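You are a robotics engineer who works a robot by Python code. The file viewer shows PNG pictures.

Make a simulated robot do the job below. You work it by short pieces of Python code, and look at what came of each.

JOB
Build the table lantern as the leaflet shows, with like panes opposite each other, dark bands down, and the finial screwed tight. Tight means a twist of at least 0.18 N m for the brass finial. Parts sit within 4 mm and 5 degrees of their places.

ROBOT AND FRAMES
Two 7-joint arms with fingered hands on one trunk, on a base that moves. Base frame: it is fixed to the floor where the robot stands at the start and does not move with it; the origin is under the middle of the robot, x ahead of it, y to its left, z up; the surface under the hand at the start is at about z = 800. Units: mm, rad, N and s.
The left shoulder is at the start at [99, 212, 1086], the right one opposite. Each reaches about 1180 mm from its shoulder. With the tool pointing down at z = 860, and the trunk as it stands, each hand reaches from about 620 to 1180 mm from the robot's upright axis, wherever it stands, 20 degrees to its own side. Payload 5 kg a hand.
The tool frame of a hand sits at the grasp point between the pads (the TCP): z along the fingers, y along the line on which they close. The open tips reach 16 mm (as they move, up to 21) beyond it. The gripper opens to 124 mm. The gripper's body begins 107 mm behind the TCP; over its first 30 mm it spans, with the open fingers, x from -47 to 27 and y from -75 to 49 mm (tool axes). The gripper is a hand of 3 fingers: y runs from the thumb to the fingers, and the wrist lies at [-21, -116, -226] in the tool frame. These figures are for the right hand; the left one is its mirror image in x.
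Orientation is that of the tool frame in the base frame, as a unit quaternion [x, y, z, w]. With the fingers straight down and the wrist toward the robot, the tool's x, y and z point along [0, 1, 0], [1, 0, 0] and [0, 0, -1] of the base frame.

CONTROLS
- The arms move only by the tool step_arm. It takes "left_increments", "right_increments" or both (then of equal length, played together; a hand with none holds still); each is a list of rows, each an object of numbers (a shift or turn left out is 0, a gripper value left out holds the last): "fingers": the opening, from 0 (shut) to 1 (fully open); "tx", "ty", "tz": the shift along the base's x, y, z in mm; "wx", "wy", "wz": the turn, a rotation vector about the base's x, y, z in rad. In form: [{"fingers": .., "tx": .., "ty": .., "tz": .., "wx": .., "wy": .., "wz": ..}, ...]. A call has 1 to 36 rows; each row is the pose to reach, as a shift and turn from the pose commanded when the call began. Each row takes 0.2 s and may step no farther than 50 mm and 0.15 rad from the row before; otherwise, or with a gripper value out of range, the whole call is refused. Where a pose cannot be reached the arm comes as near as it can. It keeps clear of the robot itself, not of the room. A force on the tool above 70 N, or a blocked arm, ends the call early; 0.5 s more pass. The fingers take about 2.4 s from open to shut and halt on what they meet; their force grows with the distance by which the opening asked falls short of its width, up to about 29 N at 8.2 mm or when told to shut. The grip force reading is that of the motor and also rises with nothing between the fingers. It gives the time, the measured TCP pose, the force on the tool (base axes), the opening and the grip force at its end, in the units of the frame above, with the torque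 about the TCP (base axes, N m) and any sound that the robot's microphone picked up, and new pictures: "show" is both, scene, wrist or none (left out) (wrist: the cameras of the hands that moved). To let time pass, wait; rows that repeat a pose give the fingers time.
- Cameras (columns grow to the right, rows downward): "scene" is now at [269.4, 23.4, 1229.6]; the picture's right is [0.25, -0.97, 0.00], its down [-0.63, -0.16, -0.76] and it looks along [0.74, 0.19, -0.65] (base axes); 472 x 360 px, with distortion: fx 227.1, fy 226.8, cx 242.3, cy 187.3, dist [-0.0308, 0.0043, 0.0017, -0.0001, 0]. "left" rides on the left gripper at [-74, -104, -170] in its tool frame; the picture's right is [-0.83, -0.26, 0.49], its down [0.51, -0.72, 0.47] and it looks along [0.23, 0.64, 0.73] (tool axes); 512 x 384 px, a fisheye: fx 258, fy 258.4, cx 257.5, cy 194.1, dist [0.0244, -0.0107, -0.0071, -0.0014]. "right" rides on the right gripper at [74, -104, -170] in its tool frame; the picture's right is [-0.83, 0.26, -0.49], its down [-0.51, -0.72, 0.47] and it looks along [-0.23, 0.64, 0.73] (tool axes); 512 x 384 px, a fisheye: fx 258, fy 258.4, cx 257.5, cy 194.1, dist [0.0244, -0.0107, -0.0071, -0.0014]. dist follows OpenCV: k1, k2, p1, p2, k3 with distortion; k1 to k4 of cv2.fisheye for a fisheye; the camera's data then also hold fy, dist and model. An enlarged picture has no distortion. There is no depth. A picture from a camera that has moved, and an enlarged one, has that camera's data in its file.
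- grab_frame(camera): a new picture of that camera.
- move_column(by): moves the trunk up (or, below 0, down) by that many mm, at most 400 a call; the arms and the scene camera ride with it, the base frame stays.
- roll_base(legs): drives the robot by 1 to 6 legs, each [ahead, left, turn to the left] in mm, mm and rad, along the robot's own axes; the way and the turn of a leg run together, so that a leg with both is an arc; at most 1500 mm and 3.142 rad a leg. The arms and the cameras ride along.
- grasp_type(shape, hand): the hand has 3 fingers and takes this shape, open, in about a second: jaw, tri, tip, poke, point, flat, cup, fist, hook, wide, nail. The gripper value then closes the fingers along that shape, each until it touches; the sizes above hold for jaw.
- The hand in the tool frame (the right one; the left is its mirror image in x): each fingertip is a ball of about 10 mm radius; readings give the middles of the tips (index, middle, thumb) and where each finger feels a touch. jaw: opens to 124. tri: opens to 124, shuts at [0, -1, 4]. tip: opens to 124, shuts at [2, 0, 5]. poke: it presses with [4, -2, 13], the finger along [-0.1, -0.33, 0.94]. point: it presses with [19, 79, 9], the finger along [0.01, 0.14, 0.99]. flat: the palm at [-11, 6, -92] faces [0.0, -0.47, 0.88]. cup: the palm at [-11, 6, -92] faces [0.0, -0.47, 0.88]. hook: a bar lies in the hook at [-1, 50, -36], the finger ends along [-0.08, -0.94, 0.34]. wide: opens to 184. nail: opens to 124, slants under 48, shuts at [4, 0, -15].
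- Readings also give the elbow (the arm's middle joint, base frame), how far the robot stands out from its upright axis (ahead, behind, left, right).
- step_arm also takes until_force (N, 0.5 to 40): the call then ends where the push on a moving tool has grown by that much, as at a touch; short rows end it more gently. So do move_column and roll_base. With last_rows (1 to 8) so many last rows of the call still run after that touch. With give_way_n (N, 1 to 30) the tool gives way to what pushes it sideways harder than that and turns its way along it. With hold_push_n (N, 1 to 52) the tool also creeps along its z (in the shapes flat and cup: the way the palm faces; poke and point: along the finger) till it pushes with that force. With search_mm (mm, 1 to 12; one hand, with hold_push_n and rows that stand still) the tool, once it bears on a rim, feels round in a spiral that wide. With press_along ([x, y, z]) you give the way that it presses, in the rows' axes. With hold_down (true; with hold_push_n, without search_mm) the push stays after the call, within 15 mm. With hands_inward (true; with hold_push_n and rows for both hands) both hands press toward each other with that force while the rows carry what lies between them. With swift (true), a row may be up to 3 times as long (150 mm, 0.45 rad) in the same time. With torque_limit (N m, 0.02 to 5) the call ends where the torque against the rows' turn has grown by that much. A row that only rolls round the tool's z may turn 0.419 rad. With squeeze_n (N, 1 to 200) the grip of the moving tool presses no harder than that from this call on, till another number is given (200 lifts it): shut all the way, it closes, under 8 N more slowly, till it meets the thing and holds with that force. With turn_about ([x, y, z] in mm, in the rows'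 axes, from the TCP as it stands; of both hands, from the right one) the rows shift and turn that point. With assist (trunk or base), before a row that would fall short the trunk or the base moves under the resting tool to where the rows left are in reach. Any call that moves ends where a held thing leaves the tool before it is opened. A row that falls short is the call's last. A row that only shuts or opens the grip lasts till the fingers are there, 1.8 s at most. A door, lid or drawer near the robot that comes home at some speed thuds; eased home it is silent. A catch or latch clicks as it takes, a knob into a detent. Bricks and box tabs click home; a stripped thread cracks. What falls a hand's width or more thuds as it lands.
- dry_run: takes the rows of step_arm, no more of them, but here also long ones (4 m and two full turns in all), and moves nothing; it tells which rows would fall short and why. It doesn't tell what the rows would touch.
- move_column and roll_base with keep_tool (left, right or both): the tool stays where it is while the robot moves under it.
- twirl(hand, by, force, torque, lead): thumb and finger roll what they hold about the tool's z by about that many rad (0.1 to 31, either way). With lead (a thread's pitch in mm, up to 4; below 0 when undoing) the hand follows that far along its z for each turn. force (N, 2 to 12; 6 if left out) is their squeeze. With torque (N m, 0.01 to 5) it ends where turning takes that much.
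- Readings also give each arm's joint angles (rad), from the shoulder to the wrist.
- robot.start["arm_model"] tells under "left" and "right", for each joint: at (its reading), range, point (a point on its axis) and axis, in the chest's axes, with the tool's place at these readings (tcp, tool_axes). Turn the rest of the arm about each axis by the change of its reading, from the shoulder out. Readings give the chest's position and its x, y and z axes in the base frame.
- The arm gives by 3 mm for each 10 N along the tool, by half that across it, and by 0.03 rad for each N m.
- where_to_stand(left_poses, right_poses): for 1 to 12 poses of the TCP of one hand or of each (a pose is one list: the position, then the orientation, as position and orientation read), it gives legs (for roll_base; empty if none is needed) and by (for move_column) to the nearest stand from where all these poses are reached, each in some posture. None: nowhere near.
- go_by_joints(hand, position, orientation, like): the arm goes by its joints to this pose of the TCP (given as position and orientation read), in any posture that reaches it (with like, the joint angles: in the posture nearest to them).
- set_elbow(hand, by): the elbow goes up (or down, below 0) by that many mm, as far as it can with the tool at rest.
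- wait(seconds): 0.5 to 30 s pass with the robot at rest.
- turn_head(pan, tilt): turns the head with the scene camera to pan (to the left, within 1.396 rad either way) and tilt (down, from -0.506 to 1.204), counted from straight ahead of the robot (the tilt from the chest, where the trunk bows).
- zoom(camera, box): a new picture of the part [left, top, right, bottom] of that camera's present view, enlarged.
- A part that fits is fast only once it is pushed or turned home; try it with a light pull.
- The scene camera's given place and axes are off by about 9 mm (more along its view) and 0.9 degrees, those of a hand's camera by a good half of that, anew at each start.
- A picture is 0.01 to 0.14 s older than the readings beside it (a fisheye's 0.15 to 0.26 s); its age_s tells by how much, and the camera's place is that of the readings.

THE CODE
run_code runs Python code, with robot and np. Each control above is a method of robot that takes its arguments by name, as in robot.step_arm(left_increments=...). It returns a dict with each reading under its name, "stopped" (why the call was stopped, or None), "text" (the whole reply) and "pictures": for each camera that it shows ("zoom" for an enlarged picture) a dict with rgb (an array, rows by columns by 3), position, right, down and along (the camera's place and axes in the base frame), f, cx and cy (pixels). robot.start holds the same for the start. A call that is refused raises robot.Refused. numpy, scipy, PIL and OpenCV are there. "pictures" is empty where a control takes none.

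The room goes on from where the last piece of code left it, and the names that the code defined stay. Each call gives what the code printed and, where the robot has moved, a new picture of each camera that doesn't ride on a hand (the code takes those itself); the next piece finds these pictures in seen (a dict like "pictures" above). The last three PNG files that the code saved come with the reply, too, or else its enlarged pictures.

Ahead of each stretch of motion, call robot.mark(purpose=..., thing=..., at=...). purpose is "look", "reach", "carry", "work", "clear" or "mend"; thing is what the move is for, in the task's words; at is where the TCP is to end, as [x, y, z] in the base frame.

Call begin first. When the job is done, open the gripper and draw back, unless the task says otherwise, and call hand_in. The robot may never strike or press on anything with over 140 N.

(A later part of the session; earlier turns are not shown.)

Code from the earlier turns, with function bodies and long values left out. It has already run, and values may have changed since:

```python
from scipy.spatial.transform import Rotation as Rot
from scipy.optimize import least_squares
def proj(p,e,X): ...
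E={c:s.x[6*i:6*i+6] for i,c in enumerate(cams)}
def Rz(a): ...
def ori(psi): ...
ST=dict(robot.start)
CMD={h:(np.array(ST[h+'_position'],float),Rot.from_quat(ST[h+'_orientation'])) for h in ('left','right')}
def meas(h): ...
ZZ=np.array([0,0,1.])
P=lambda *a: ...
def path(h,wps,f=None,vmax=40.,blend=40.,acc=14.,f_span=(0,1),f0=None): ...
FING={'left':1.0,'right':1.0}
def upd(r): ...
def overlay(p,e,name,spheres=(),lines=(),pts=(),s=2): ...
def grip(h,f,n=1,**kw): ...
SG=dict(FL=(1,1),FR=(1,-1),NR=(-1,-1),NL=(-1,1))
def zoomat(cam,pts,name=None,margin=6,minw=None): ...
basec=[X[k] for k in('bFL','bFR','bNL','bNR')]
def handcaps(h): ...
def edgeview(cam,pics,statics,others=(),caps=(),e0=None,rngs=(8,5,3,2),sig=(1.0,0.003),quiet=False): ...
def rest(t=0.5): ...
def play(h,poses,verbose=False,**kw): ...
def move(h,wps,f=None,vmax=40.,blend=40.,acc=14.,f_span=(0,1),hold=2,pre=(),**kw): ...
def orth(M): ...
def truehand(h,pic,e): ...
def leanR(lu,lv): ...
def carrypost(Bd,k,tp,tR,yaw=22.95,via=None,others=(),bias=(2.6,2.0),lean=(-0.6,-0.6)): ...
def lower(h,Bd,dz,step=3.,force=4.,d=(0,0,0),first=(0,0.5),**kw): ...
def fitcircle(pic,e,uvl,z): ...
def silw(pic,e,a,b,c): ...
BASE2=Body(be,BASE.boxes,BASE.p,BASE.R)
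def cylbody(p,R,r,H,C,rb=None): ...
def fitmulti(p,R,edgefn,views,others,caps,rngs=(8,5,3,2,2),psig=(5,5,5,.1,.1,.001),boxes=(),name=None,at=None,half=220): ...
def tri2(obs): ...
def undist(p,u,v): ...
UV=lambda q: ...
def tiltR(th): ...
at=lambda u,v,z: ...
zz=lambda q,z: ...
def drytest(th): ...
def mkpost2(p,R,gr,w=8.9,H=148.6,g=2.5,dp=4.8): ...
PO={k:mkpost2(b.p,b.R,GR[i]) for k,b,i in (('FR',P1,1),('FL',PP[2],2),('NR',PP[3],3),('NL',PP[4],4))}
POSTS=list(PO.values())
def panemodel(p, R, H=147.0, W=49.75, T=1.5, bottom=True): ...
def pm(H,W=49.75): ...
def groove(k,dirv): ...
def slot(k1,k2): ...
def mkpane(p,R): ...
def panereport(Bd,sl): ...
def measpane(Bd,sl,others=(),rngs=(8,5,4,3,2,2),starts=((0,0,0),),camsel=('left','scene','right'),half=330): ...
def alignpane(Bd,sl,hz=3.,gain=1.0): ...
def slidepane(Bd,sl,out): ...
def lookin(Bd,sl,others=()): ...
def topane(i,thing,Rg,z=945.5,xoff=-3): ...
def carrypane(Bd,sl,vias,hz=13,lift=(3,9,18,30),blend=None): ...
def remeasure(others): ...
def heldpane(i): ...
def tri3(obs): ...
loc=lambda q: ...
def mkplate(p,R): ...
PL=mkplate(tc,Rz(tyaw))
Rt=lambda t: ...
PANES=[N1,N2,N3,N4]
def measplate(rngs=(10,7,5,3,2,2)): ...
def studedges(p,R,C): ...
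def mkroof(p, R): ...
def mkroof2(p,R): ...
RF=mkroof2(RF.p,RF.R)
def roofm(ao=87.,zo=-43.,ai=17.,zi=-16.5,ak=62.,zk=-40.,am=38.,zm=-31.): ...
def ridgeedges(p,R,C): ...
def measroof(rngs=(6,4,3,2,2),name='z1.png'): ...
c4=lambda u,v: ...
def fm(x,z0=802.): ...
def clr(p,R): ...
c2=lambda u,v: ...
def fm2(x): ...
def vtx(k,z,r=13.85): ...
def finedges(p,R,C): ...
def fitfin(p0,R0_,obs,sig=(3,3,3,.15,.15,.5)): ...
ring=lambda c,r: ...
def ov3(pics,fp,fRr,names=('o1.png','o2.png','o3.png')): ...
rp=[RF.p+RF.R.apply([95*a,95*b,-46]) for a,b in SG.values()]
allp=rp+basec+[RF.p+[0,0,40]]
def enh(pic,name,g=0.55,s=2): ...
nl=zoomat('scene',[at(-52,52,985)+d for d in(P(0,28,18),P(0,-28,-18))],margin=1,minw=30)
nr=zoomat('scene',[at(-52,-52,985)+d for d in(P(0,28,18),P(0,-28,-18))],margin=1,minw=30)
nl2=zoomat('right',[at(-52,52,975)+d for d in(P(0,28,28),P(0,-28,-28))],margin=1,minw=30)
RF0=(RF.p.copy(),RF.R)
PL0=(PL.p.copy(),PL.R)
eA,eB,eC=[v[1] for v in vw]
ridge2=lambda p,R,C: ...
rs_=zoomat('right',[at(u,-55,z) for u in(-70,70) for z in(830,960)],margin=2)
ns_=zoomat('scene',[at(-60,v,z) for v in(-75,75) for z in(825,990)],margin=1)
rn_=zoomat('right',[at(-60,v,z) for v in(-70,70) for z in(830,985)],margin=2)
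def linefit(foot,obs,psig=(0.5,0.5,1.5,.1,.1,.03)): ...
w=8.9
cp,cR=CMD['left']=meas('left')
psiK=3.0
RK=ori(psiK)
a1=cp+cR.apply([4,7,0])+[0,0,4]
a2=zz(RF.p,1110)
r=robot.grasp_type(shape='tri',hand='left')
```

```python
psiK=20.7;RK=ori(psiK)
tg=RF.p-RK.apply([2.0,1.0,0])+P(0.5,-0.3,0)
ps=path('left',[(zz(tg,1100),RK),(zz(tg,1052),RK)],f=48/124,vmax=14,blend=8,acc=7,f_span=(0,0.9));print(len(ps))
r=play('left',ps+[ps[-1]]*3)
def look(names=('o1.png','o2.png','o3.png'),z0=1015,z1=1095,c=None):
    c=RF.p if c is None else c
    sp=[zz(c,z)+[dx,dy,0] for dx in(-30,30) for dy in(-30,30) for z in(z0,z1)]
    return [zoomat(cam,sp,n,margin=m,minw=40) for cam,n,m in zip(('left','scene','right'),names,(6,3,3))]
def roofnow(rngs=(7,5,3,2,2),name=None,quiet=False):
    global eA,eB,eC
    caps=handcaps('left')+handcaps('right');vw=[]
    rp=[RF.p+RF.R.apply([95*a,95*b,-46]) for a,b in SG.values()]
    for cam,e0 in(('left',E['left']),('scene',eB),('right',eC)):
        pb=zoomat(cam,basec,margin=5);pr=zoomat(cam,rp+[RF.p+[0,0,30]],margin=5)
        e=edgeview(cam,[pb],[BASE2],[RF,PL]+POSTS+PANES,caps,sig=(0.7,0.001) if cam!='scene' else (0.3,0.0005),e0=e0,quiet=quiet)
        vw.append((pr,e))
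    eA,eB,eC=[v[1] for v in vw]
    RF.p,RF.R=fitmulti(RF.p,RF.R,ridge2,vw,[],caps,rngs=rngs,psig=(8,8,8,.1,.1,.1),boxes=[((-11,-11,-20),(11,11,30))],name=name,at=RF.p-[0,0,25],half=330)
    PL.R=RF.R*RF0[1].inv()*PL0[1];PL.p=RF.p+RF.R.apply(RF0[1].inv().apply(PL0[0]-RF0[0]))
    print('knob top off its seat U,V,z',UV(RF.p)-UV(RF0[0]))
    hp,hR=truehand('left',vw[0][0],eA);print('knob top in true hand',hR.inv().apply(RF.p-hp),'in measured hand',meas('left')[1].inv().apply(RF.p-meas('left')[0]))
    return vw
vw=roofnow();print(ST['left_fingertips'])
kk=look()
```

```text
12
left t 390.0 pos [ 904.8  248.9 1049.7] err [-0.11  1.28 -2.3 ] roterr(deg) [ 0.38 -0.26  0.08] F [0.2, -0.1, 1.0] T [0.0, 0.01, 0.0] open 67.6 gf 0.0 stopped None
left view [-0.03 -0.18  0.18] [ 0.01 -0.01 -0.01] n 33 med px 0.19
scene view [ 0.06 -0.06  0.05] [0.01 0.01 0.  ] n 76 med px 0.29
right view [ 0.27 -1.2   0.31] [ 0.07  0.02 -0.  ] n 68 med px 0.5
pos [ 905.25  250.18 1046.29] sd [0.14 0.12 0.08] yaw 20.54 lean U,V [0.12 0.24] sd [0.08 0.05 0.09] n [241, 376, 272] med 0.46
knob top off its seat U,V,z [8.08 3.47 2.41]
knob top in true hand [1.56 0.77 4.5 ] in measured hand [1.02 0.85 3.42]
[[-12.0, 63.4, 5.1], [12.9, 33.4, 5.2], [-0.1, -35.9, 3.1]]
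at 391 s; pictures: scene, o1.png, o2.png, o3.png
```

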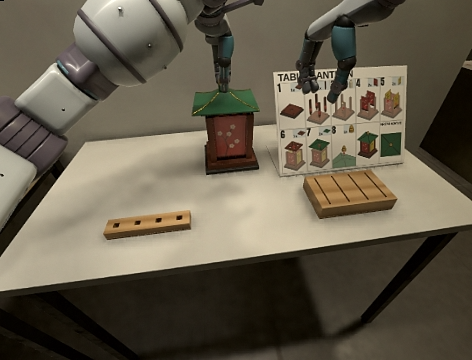

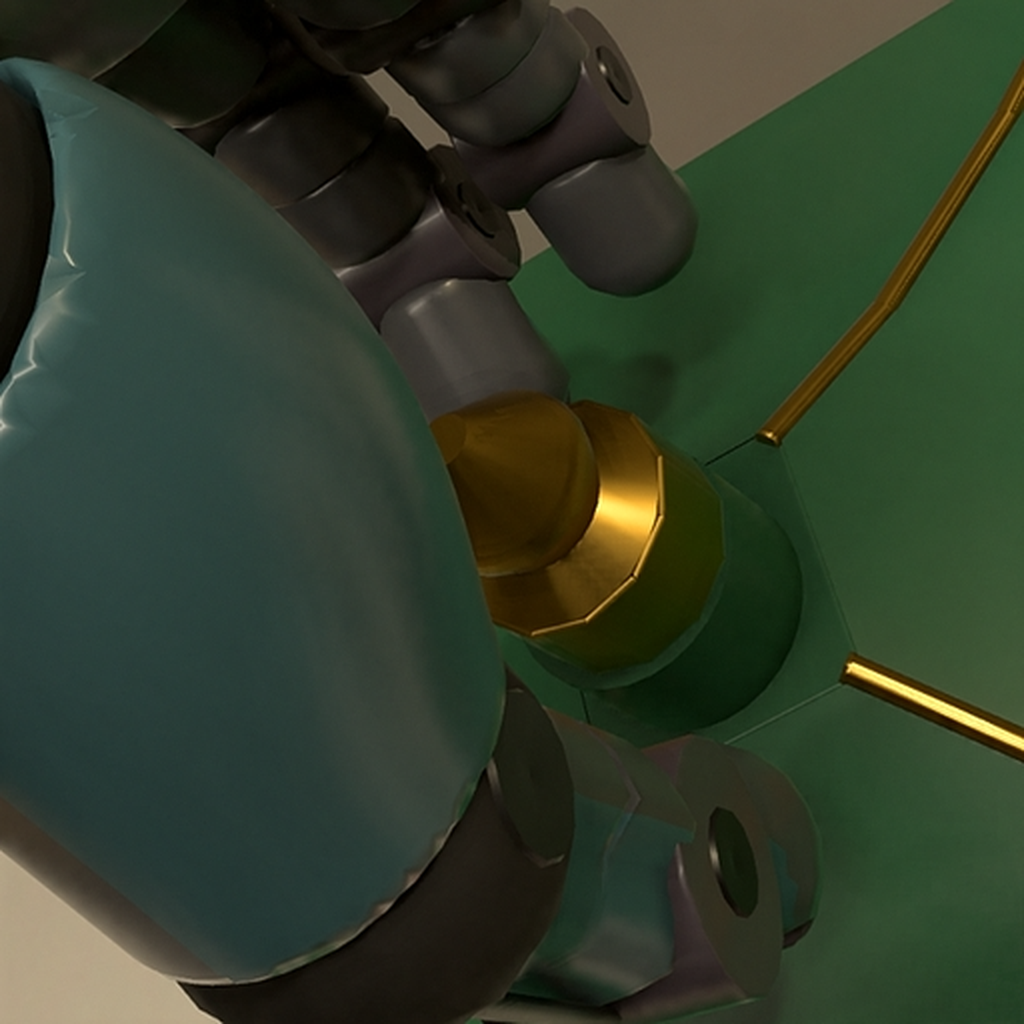

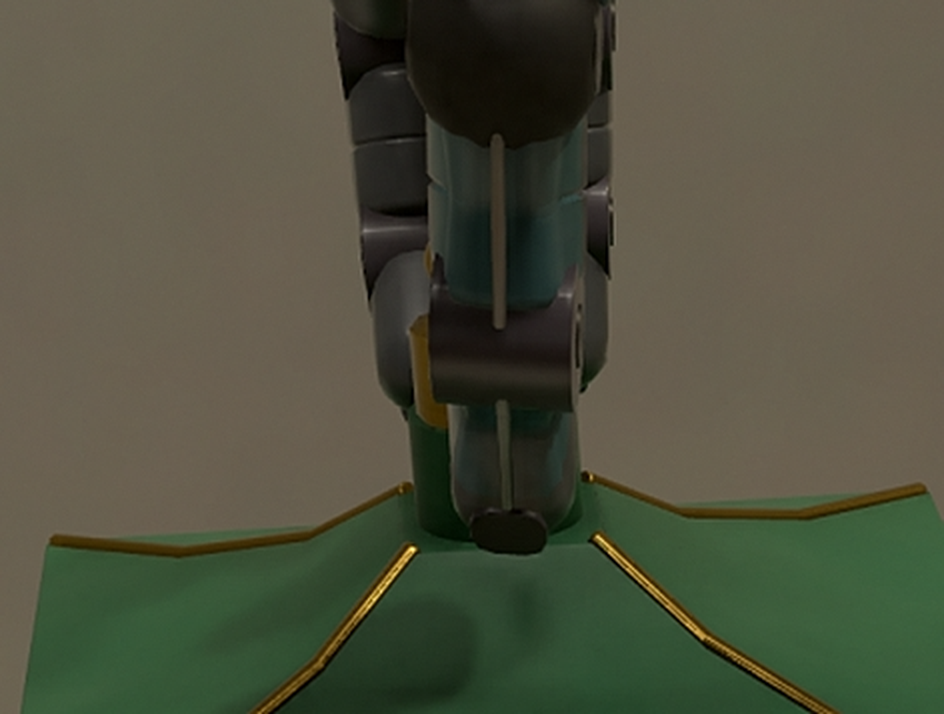

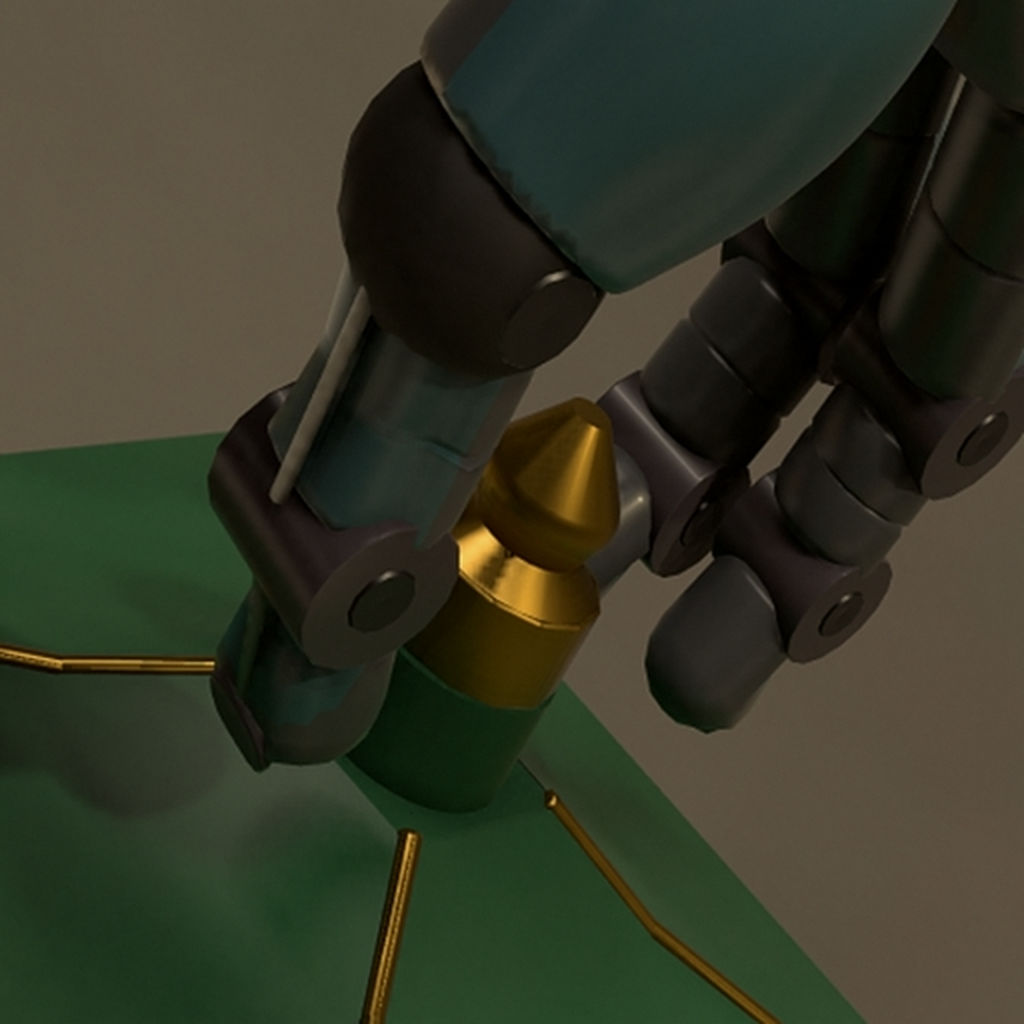

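```python
rest(0.5);print(ST['text'])
```

```text
t: 391.2
left_position: [904.8, 248.9, 1049.7]
left_orientation: [0.568, 0.823, 0.004, 0.0]
left_ft_force: [0.0, -0.2, -0.3]
left_mean force: [0.21, 0.02, 0.14]
left_ft_torque: [0.02, 0.01, -0.01]
left_opening: 50.1
left_grasp_force: 3.1
left_shape: tri
left_fingertips: [[-10.8, 35.2, 4.9], [11.6, 33.1, 5.5], [-0.1, -35.9, 3.1]]
left_joint angles: [2.098, 0.661, -0.99, 1.527, 0.845, -1.758, 0.956]
left_elbow: [490.6, 484.7, 1061.5]
right_position: [785.6, -5.3, 1081.1]
right_orientation: [0.384, 0.923, 0.0, -0.001]
right_ft_force: [-0.7, -0.2, -0.3]
right_mean force: [-0.04, 0.0, -0.4]
right_ft_torque: [0.01, -0.01, -0.02]
right_opening: 46.5
right_grasp_force: 0.1
right_shape: jaw
right_fingertips: [[8.6, 31.9, 4.0], [-14.9, 32.4, 4.7], [-0.4, -32.9, 3.0]]
right_joint angles: [2.524, 0.635, -1.541, 1.684, 1.662, -1.14, 0.323]
right_elbow: [487.1, -468.5, 1214.2]
trunk travel left (down, up): [-276.0, 288.0]
robot x, y, heading: [-1.0, 0.1, 0.0]
stands out: [979.0, 297.0, 579.0, 546.0]
chest position: [83.3, -0.0, 1096.7]
chest axes: [[0.8068, 0.0, -0.5909], [0.0, 1.0, 0.0], [0.5909, 0.0, 0.8068]]
head pan, tilt: [0.25, 0.705]
at 391 s; pictures: scene
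```

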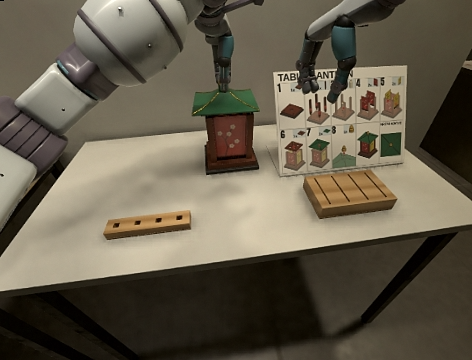

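```python
cp,cR=CMD['left'];b4=meas('left')
r=play('left',[(cp-ZZ*z,cR,f/124) for z,f in((2,46),(4.5,43),(6.5,40),(8,37),(8,37),(8,37))],until_force=2.5)
print(b4[0]-meas('left')[0],ST['left_fingertips'])
r=grip('left',0.0,2,squeeze_n=6);print(ST['left_fingertips'],r.get('left_touch'),ST['left_mean force'])
kk=look()
```

```text
left t 392.9 pos [ 906.   248.1 1042. ] err [ 1.09  0.48 -2.  ] roterr(deg) [ 0.38 -0.26  0.08] F [-0.2, 0.8, 0.3] T [0.01, 0.02, 0.01] open 36.4 gf 0.1 stopped None
[-1.2  0.8  7.7] [[-12.8, 27.6, 5.4], [12.9, 28.8, 4.1], [0.6, -28.0, 5.0]]
left_touch: [-, -, [0.2, -16.8, 5.4]]
left t 394.4 pos [ 905.6  248.3 1049.3] err [0.69 0.68 5.3 ] roterr(deg) [ 0.31 -0.35  0.24] F [1.4, -0.3, 11.0] T [-0.02, 0.04, 0.04] open 8.0 gf 0.0 stopped None
[[-13.1, 15.2, 6.0], [11.7, 16.7, 7.2], [-1.2, -24.1, 4.3]] [None, None, [0.2, -16.8, 5.4]] [0.01, 0.56, 4.7]
at 396 s; pictures: scene, o1.png, o2.png, o3.png
```

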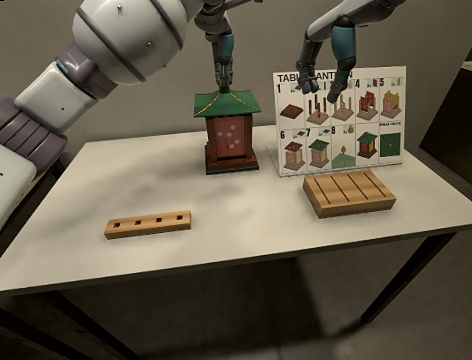

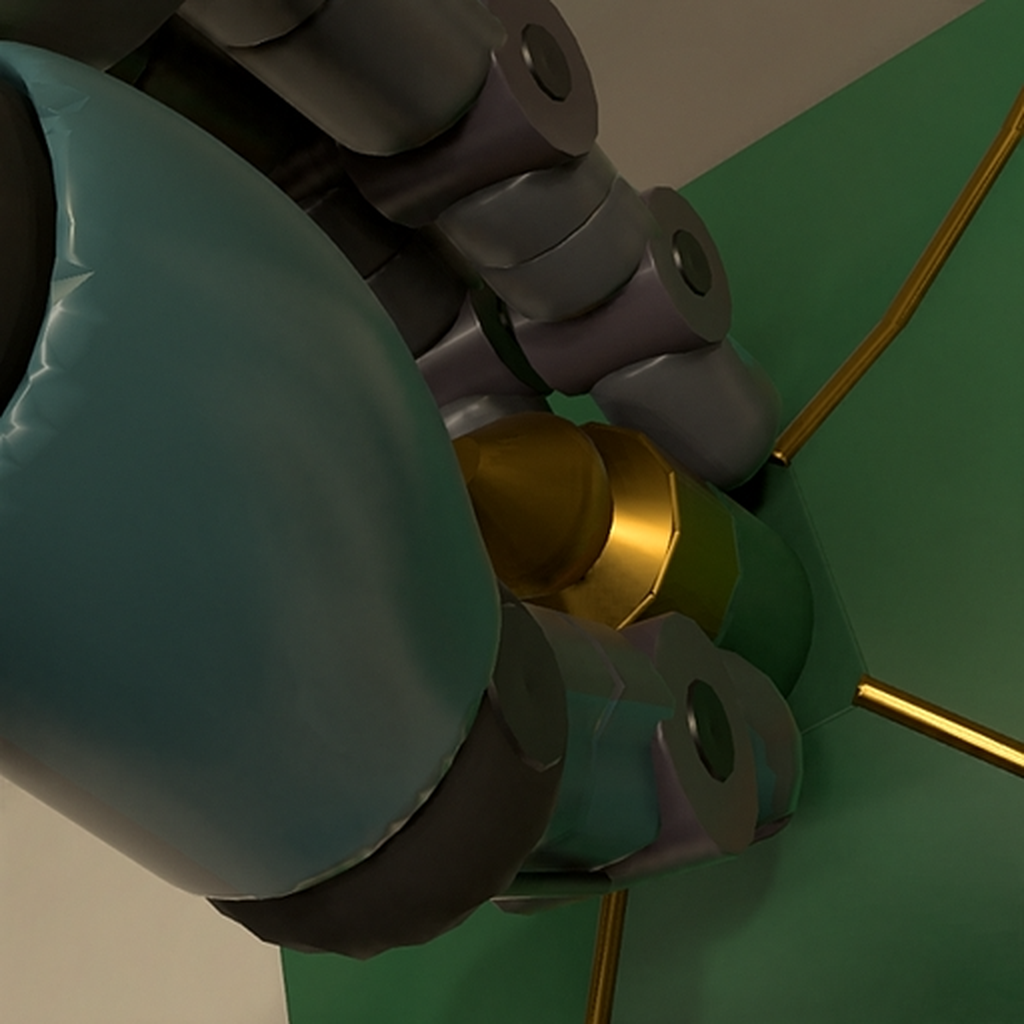

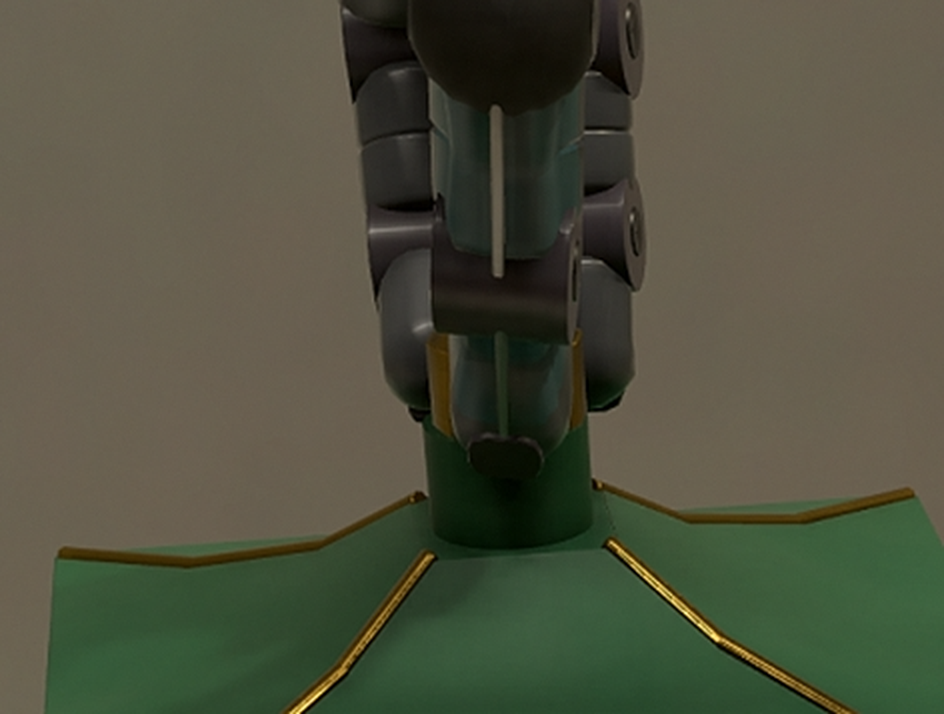

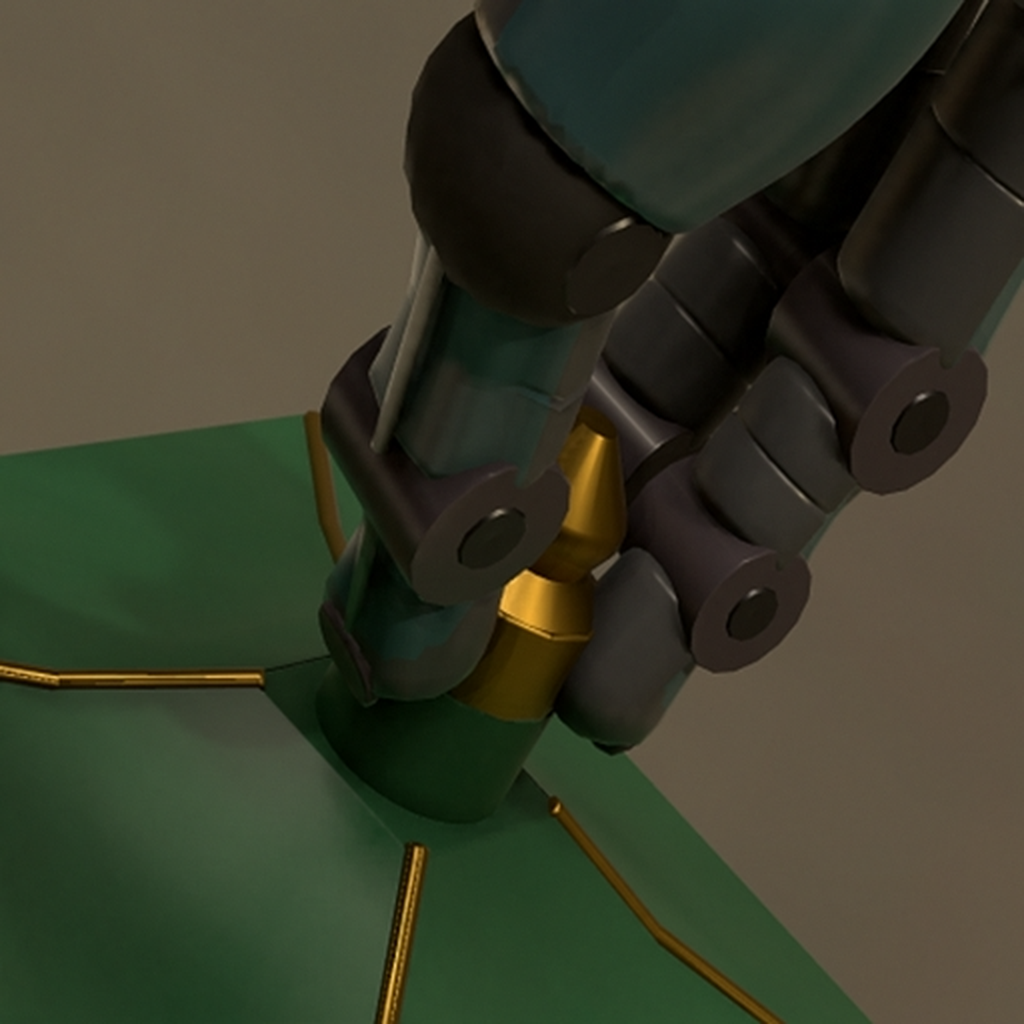

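```python
print(r['text'])
rest(0.5);print(ST['text'])
vw=roofnow()
nl=zoomat('scene',[at(-52,52,985)+d for d in(P(0,28,18),P(0,-28,-18))],margin=1,minw=30);enh(nl,'o1.png')
nr=zoomat('scene',[at(-52,-52,985)+d for d in(P(0,28,18),P(0,-28,-18))],margin=1,minw=30);enh(nr,'o2.png')
kR=zoomat('right',[RF.p+[dx,dy,dz] for dx in(-30,30) for dy in(-30,30) for dz in(-30,50)],margin=3);enh(kR,'o3.png',0.7)
```

```text
t: 394.4
left_position: [905.6, 248.3, 1049.3]
left_orientation: [0.567, 0.824, 0.004, 0.001]
left_ft_force: [1.4, -0.3, 11.0]
left_mean force: [0.01, 0.56, 4.7]
left_ft_torque: [-0.02, 0.04, 0.04]
left_opening: 8.0
left_grasp_force: 0.0
left_shape: tri
left_fingertips: [[-13.1, 15.2, 6.0], [11.7, 16.7, 7.2], [-1.2, -24.1, 4.3]]
left_touch: [-, -, [0.2, -16.8, 5.4]]
left_joint angles: [2.094, 0.661, -0.988, 1.527, 0.841, -1.754, 0.958]
left_elbow: [494.1, 482.1, 1060.4]
right_position: [785.2, -5.6, 1081.2]
right_orientation: [0.384, 0.923, 0.001, 0.0]
right_ft_force: [-0.5, 0.0, -0.9]
right_mean force: [0.13, -0.08, -0.07]
right_ft_torque: [0.04, 0.01, 0.01]
right_opening: 46.5
right_grasp_force: 0.0
right_shape: jaw
right_fingertips: [[8.6, 31.9, 4.0], [-14.9, 32.4, 4.7], [-0.4, -32.9, 3.0]]
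right_joint angles: [2.524, 0.635, -1.541, 1.684, 1.662, -1.138, 0.323]
right_elbow: [487.8, -466.2, 1213.1]
left joints allow a turn about the tool's z of: [2.269, -1.92]
trunk travel left (down, up): [-276.0, 288.0]
robot x, y, heading: [-1.0, 0.1, 0.0]
stands out: [964.0, 298.0, 578.0, 547.0]
chest position: [81.8, -0.6, 1097.7]
chest axes: [[0.8076, 0.0002, -0.5898], [0.0, 1.0, 0.0003], [0.5898, -0.0003, 0.8076]]
head pan, tilt: [0.25, 0.705]
t: 399.2
left_position: [903.0, 246.6, 1058.4]
left_orientation: [0.568, 0.823, 0.009, 0.006]
left_ft_force: [0.0, -1.2, 26.9]
left_mean force: [0.39, -0.67, 25.07]
left_ft_torque: [0.14, -0.16, -0.01]
left_opening: 7.7
left_grasp_force: 5.9
left_shape: tri
left_fingertips: [[-13.8, 11.6, 6.3], [13.1, 14.7, 6.2], [-0.7, -18.7, 4.2]]
left_joint angles: [2.101, 0.661, -0.986, 1.529, 0.838, -1.754, 0.956]
left_elbow: [497.0, 482.0, 1066.0]
right_position: [783.7, -7.0, 1081.6]
right_orientation: [0.384, 0.924, 0.001, 0.001]
right_ft_force: [0.7, -0.2, -0.5]
right_mean force: [-0.19, 0.04, -0.23]
right_ft_torque: [0.0, 0.01, 0.02]
right_opening: 46.5
right_grasp_force: 0.0
right_shape: jaw
right_fingertips: [[8.6, 31.9, 4.0], [-14.9, 32.4, 4.7], [-0.4, -32.9, 3.0]]
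right_joint angles: [2.524, 0.635, -1.541, 1.684, 1.662, -1.14, 0.323]
right_elbow: [485.1, -466.3, 1214.3]
trunk travel left (down, up): [-276.0, 288.0]
robot x, y, heading: [-1.0, 0.1, 0.0]
stands out: [962.0, 299.0, 578.0, 547.0]
chest position: [81.0, -0.2, 1096.6]
chest axes: [[0.8083, 0.0004, -0.5888], [0.0, 1.0, 0.0008], [0.5888, -0.0006, 0.8083]]
head pan, tilt: [0.25, 0.705]
left view [-0.04 -0.51  0.37] [ 0.02 -0.01 -0.02] n 34 med px 0.22
scene view [ 0.02 -0.08  0.06] [0.01 0.   0.  ] n 76 med px 0.41
right view [ 0.18 -0.2   0.21] [ 0.01  0.01 -0.01] n 68 med px 0.16
pos [ 903.86  248.85 1045.53] sd [0.16 0.11 0.09] yaw 21.76 lean U,V [0.5  0.24] sd [0.08 0.05 0.1 ] n [236, 334, 282] med 0.49
knob top off its seat U,V,z [6.28 2.79 1.66]
knob top in true hand [ 1.74  0.75 12.23] in measured hand [ 1.8   1.32 12.9 ]
at 403 s; pictures: scene, o1.png, o2.png, o3.png
```

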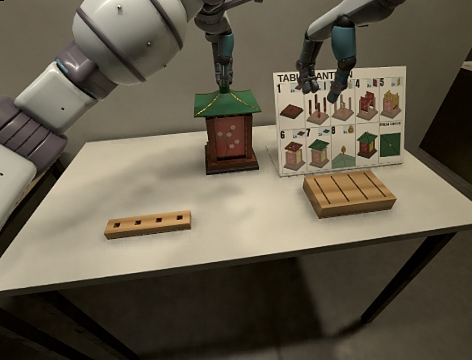

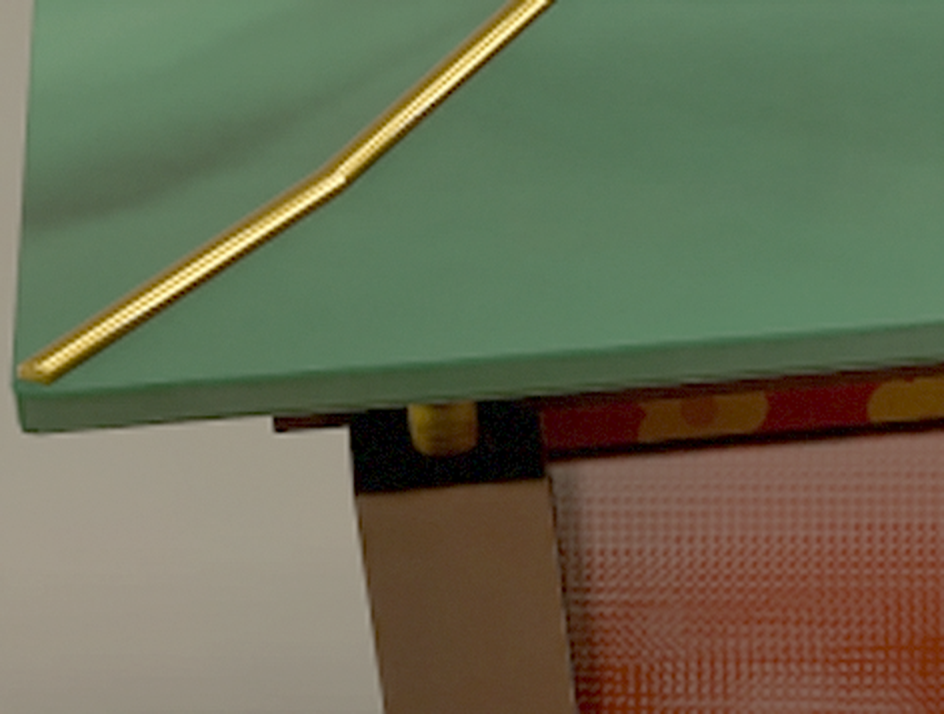

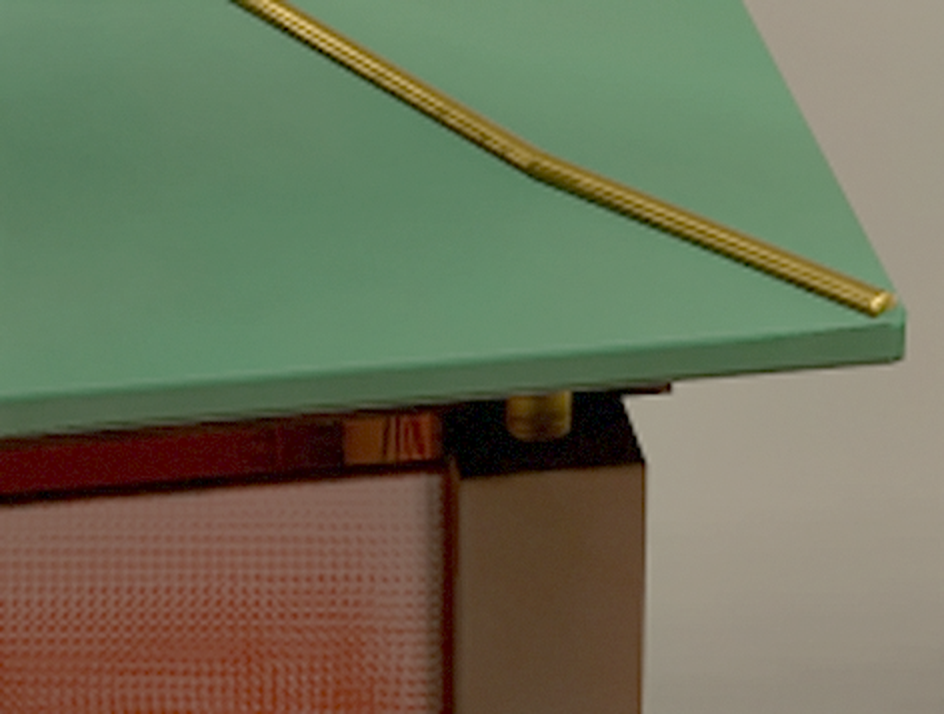

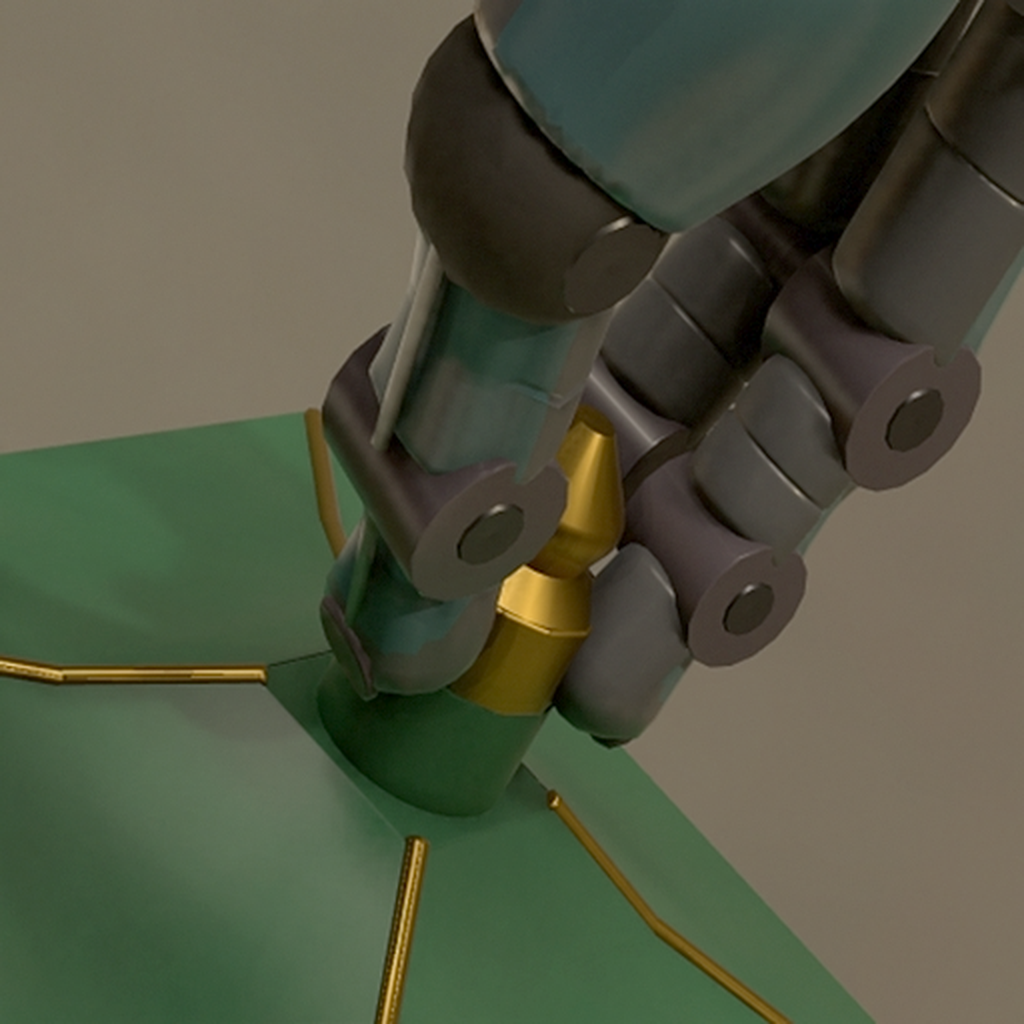

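```python
cp,cR=CMD['left'];mp,mR=meas('left')
tg=cp+[0,0,mp[2]-cp[2]-1.0]
r=play('left',[(cp+(tg-cp)*s,cR,None) for s in(0.4,0.75,1,1,1,1)],verbose=True)
vw=roofnow(quiet=True)
kk=look(names=(None,None,None))
hp,hR=truehand('left',kk[0],eA);T=np.array(ST['left_fingertips'])
for pic,e,nm in zip(kk,(eA,eB,eC),('o1.png','o2.png','o3.png')):
    q=dict(pic);q['rgb']=(255*(pic['rgb']/255.)**0.7).astype(np.uint8)
    overlay(q,e,nm,spheres=[(hp+hR.apply(t_),10) for t_ in T],lines=[ring(RF.p,15.15),ring(RF.p+[0,0,14],13.7)])
```

```text
t: 407.5
left_position: [905.3, 248.7, 1060.9]
left_orientation: [0.57, 0.821, -0.005, 0.003]
left_ft_force: [1.1, 0.4, 7.7]
left_mean force: [0.93, 0.44, 8.48]
left_ft_torque: [-0.48, 0.12, -0.13]
left_opening: 6.4
left_grasp_force: 5.8
left_shape: tri
left_fingertips: [[-13.8, 11.6, 6.3], [12.8, 13.0, 4.8], [-0.7, -18.7, 4.2]]
left_touch: [[-11.5, 7.2, 5.8], [9.3, 10.3, 6.0], [-0.7, -12.8, 4.1]]
left_joint angles: [2.103, 0.658, -0.972, 1.513, 0.859, -1.761, 0.946]
left_elbow: [496.9, 478.6, 1064.3]
right_position: [784.5, -4.5, 1080.3]
right_orientation: [0.384, 0.924, 0.001, 0.0]
right_ft_force: [-0.1, 0.2, -0.6]
right_mean force: [0.37, -0.18, -0.25]
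right_ft_torque: [0.01, 0.0, 0.02]
right_opening: 46.5
right_grasp_force: 0.0
right_shape: jaw
right_fingertips: [[8.6, 31.9, 4.0], [-14.9, 32.4, 4.7], [-0.4, -32.9, 3.0]]
right_joint angles: [2.524, 0.635, -1.541, 1.684, 1.662, -1.14, 0.323]
right_elbow: [485.5, -466.9, 1213.4]
left joints allow a turn about the tool's z of: [2.269, -1.92]
trunk travel left (down, up): [-276.0, 288.0]
robot x, y, heading: [-1.0, 0.1, 0.0]
stands out: [963.0, 298.0, 577.0, 546.0]
chest position: [81.9, -1.3, 1097.8]
chest axes: [[0.8072, 0.0001, -0.5902], [0.0, 1.0, 0.0002], [0.5902, -0.0001, 0.8072]]
head pan, tilt: [0.25, 0.705]
left t 407.5 pos [ 905.3  248.7 1060.9] err [0.39 1.08 3.5 ] roterr(deg) [-0.67  0.04 -0.24] F [1.1, 0.4, 7.7] T [-0.48, 0.12, -0.13] open 6.4 gf 5.8 stopped None
pos [ 906.05  249.86 1045.56] sd [0.13 0.11 0.08] yaw 24.27 lean U,V [-0.26  0.57] sd [0.08 0.05 0.09] n [238, 362, 296] med 0.45
knob top off its seat U,V,z [8.7  2.87 1.68]
knob top in true hand [ 1.13  2.16 15.92] in measured hand [ 0.99  1.19 15.33]
at 411 s; pictures: scene, o1.png, o2.png, o3.png
```

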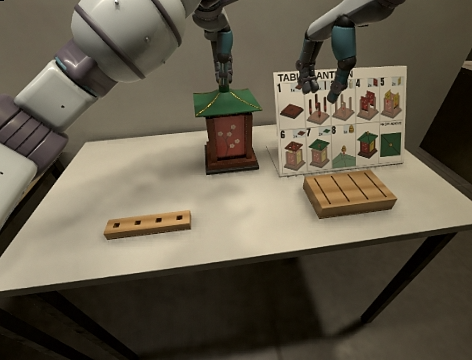

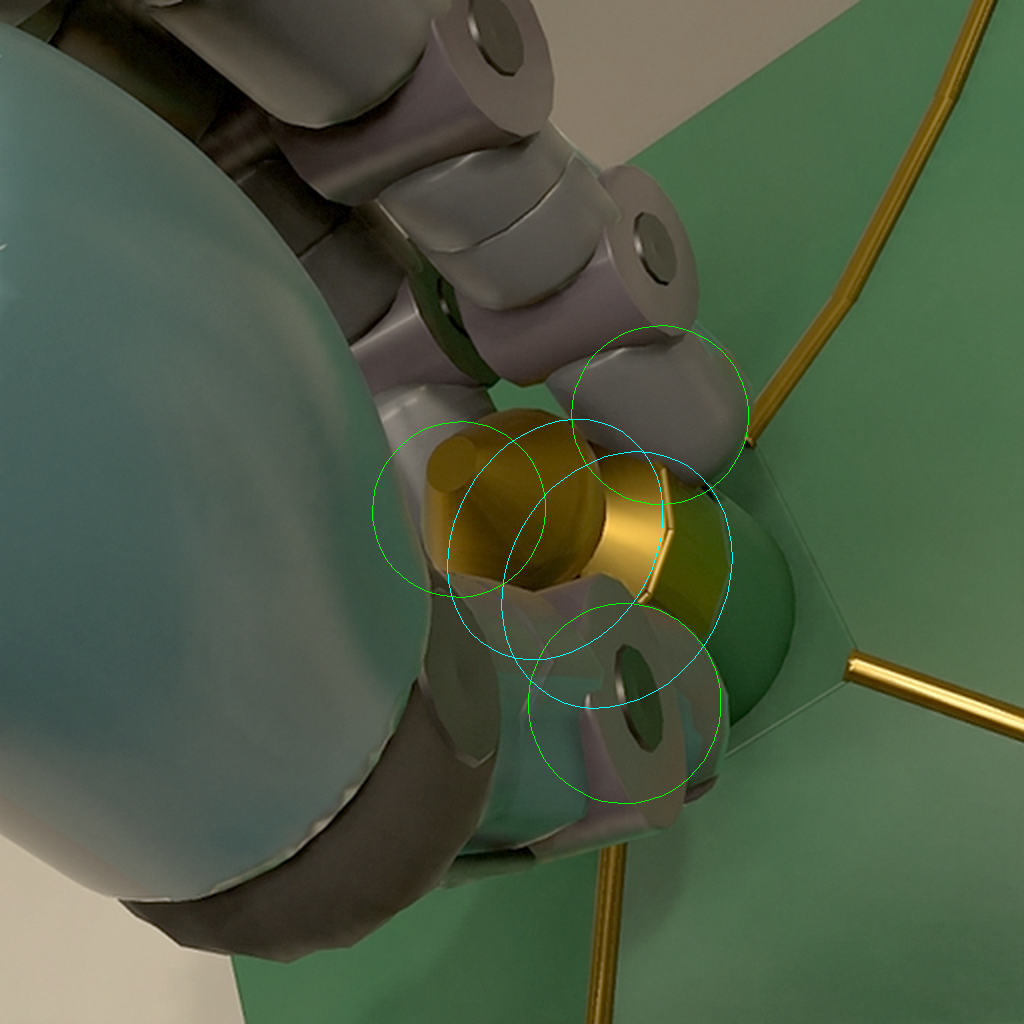

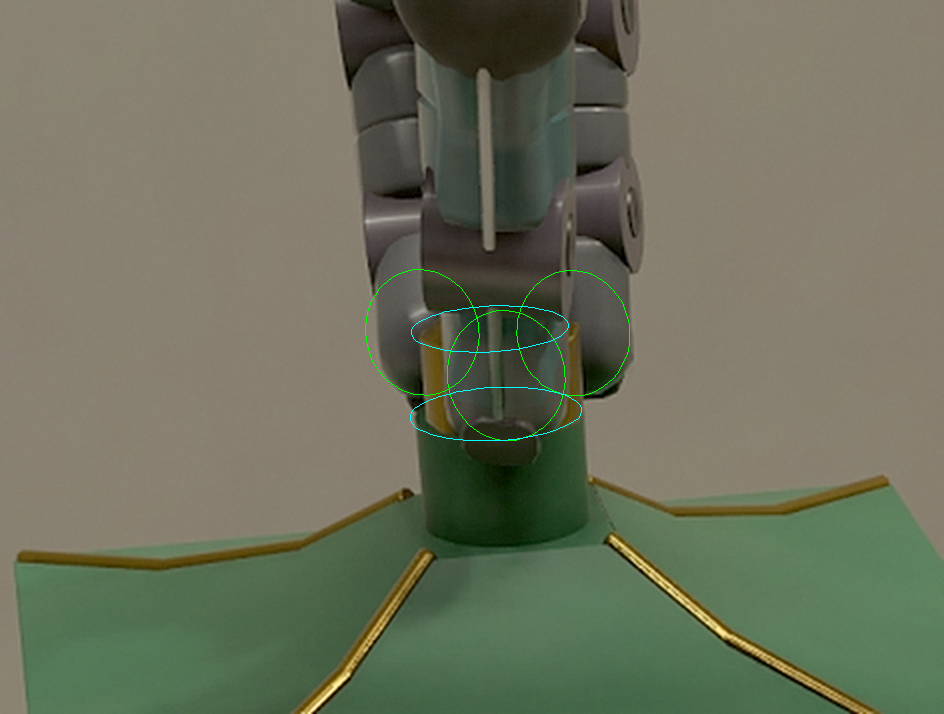

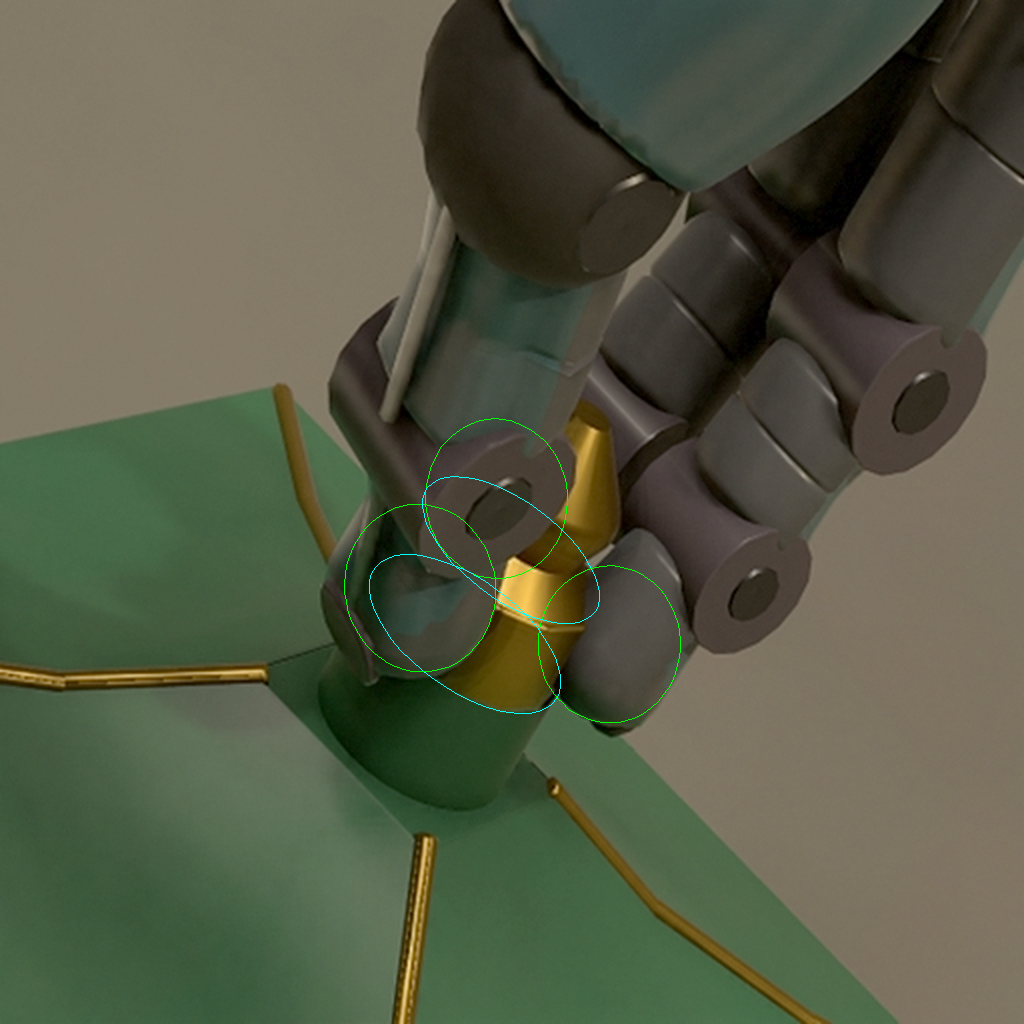

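```python
cp,cR=CMD['left']
r=play('left',[(cp+ZZ*z,cR,f/124) for z,f in((2,14),(3.5,24),(4,34),(4,34),(4,34),(4,34))]);print(ST['left_fingertips'],r.get('left_touch'),ST['left_mean force'])
vw=roofnow(quiet=True)
wS=zoomat('scene',allp,'o1.png',margin=5);wR=zoomat('right',allp,'o2.png',margin=8);kL=zoomat('left',[RF.p+[dx,dy,dz] for dx in(-30,30) for dy in(-30,30) for dz in(-30,50)],'o3.png',margin=3)
```

```text
left t 415.8 pos [ 906.4  248.5 1060.4] err [ 1.49  0.88 -1.  ] roterr(deg) [ 0.28 -0.2   0.08] F [0.6, -0.2, 0.0] T [0.0, -0.01, 0.0] open 33.5 gf 0.0 stopped None
[[-11.6, 26.5, 4.9], [12.2, 27.0, 4.9], [0.5, -28.2, 3.5]] None [0.02, 0.16, 0.02]
pos [ 907.78  248.29 1045.43] sd [0.13 0.11 0.08] yaw 24.04 lean U,V [-0.25  0.12] sd [0.08 0.06 0.09] n [256, 364, 282] med 0.31
knob top off its seat U,V,z [9.68 0.75 1.55]
knob top in true hand [-0.06  1.8  14.65] in measured hand [-0.74  1.14 14.98]
at 416 s; pictures: scene, o1.png, o2.png, o3.png
```

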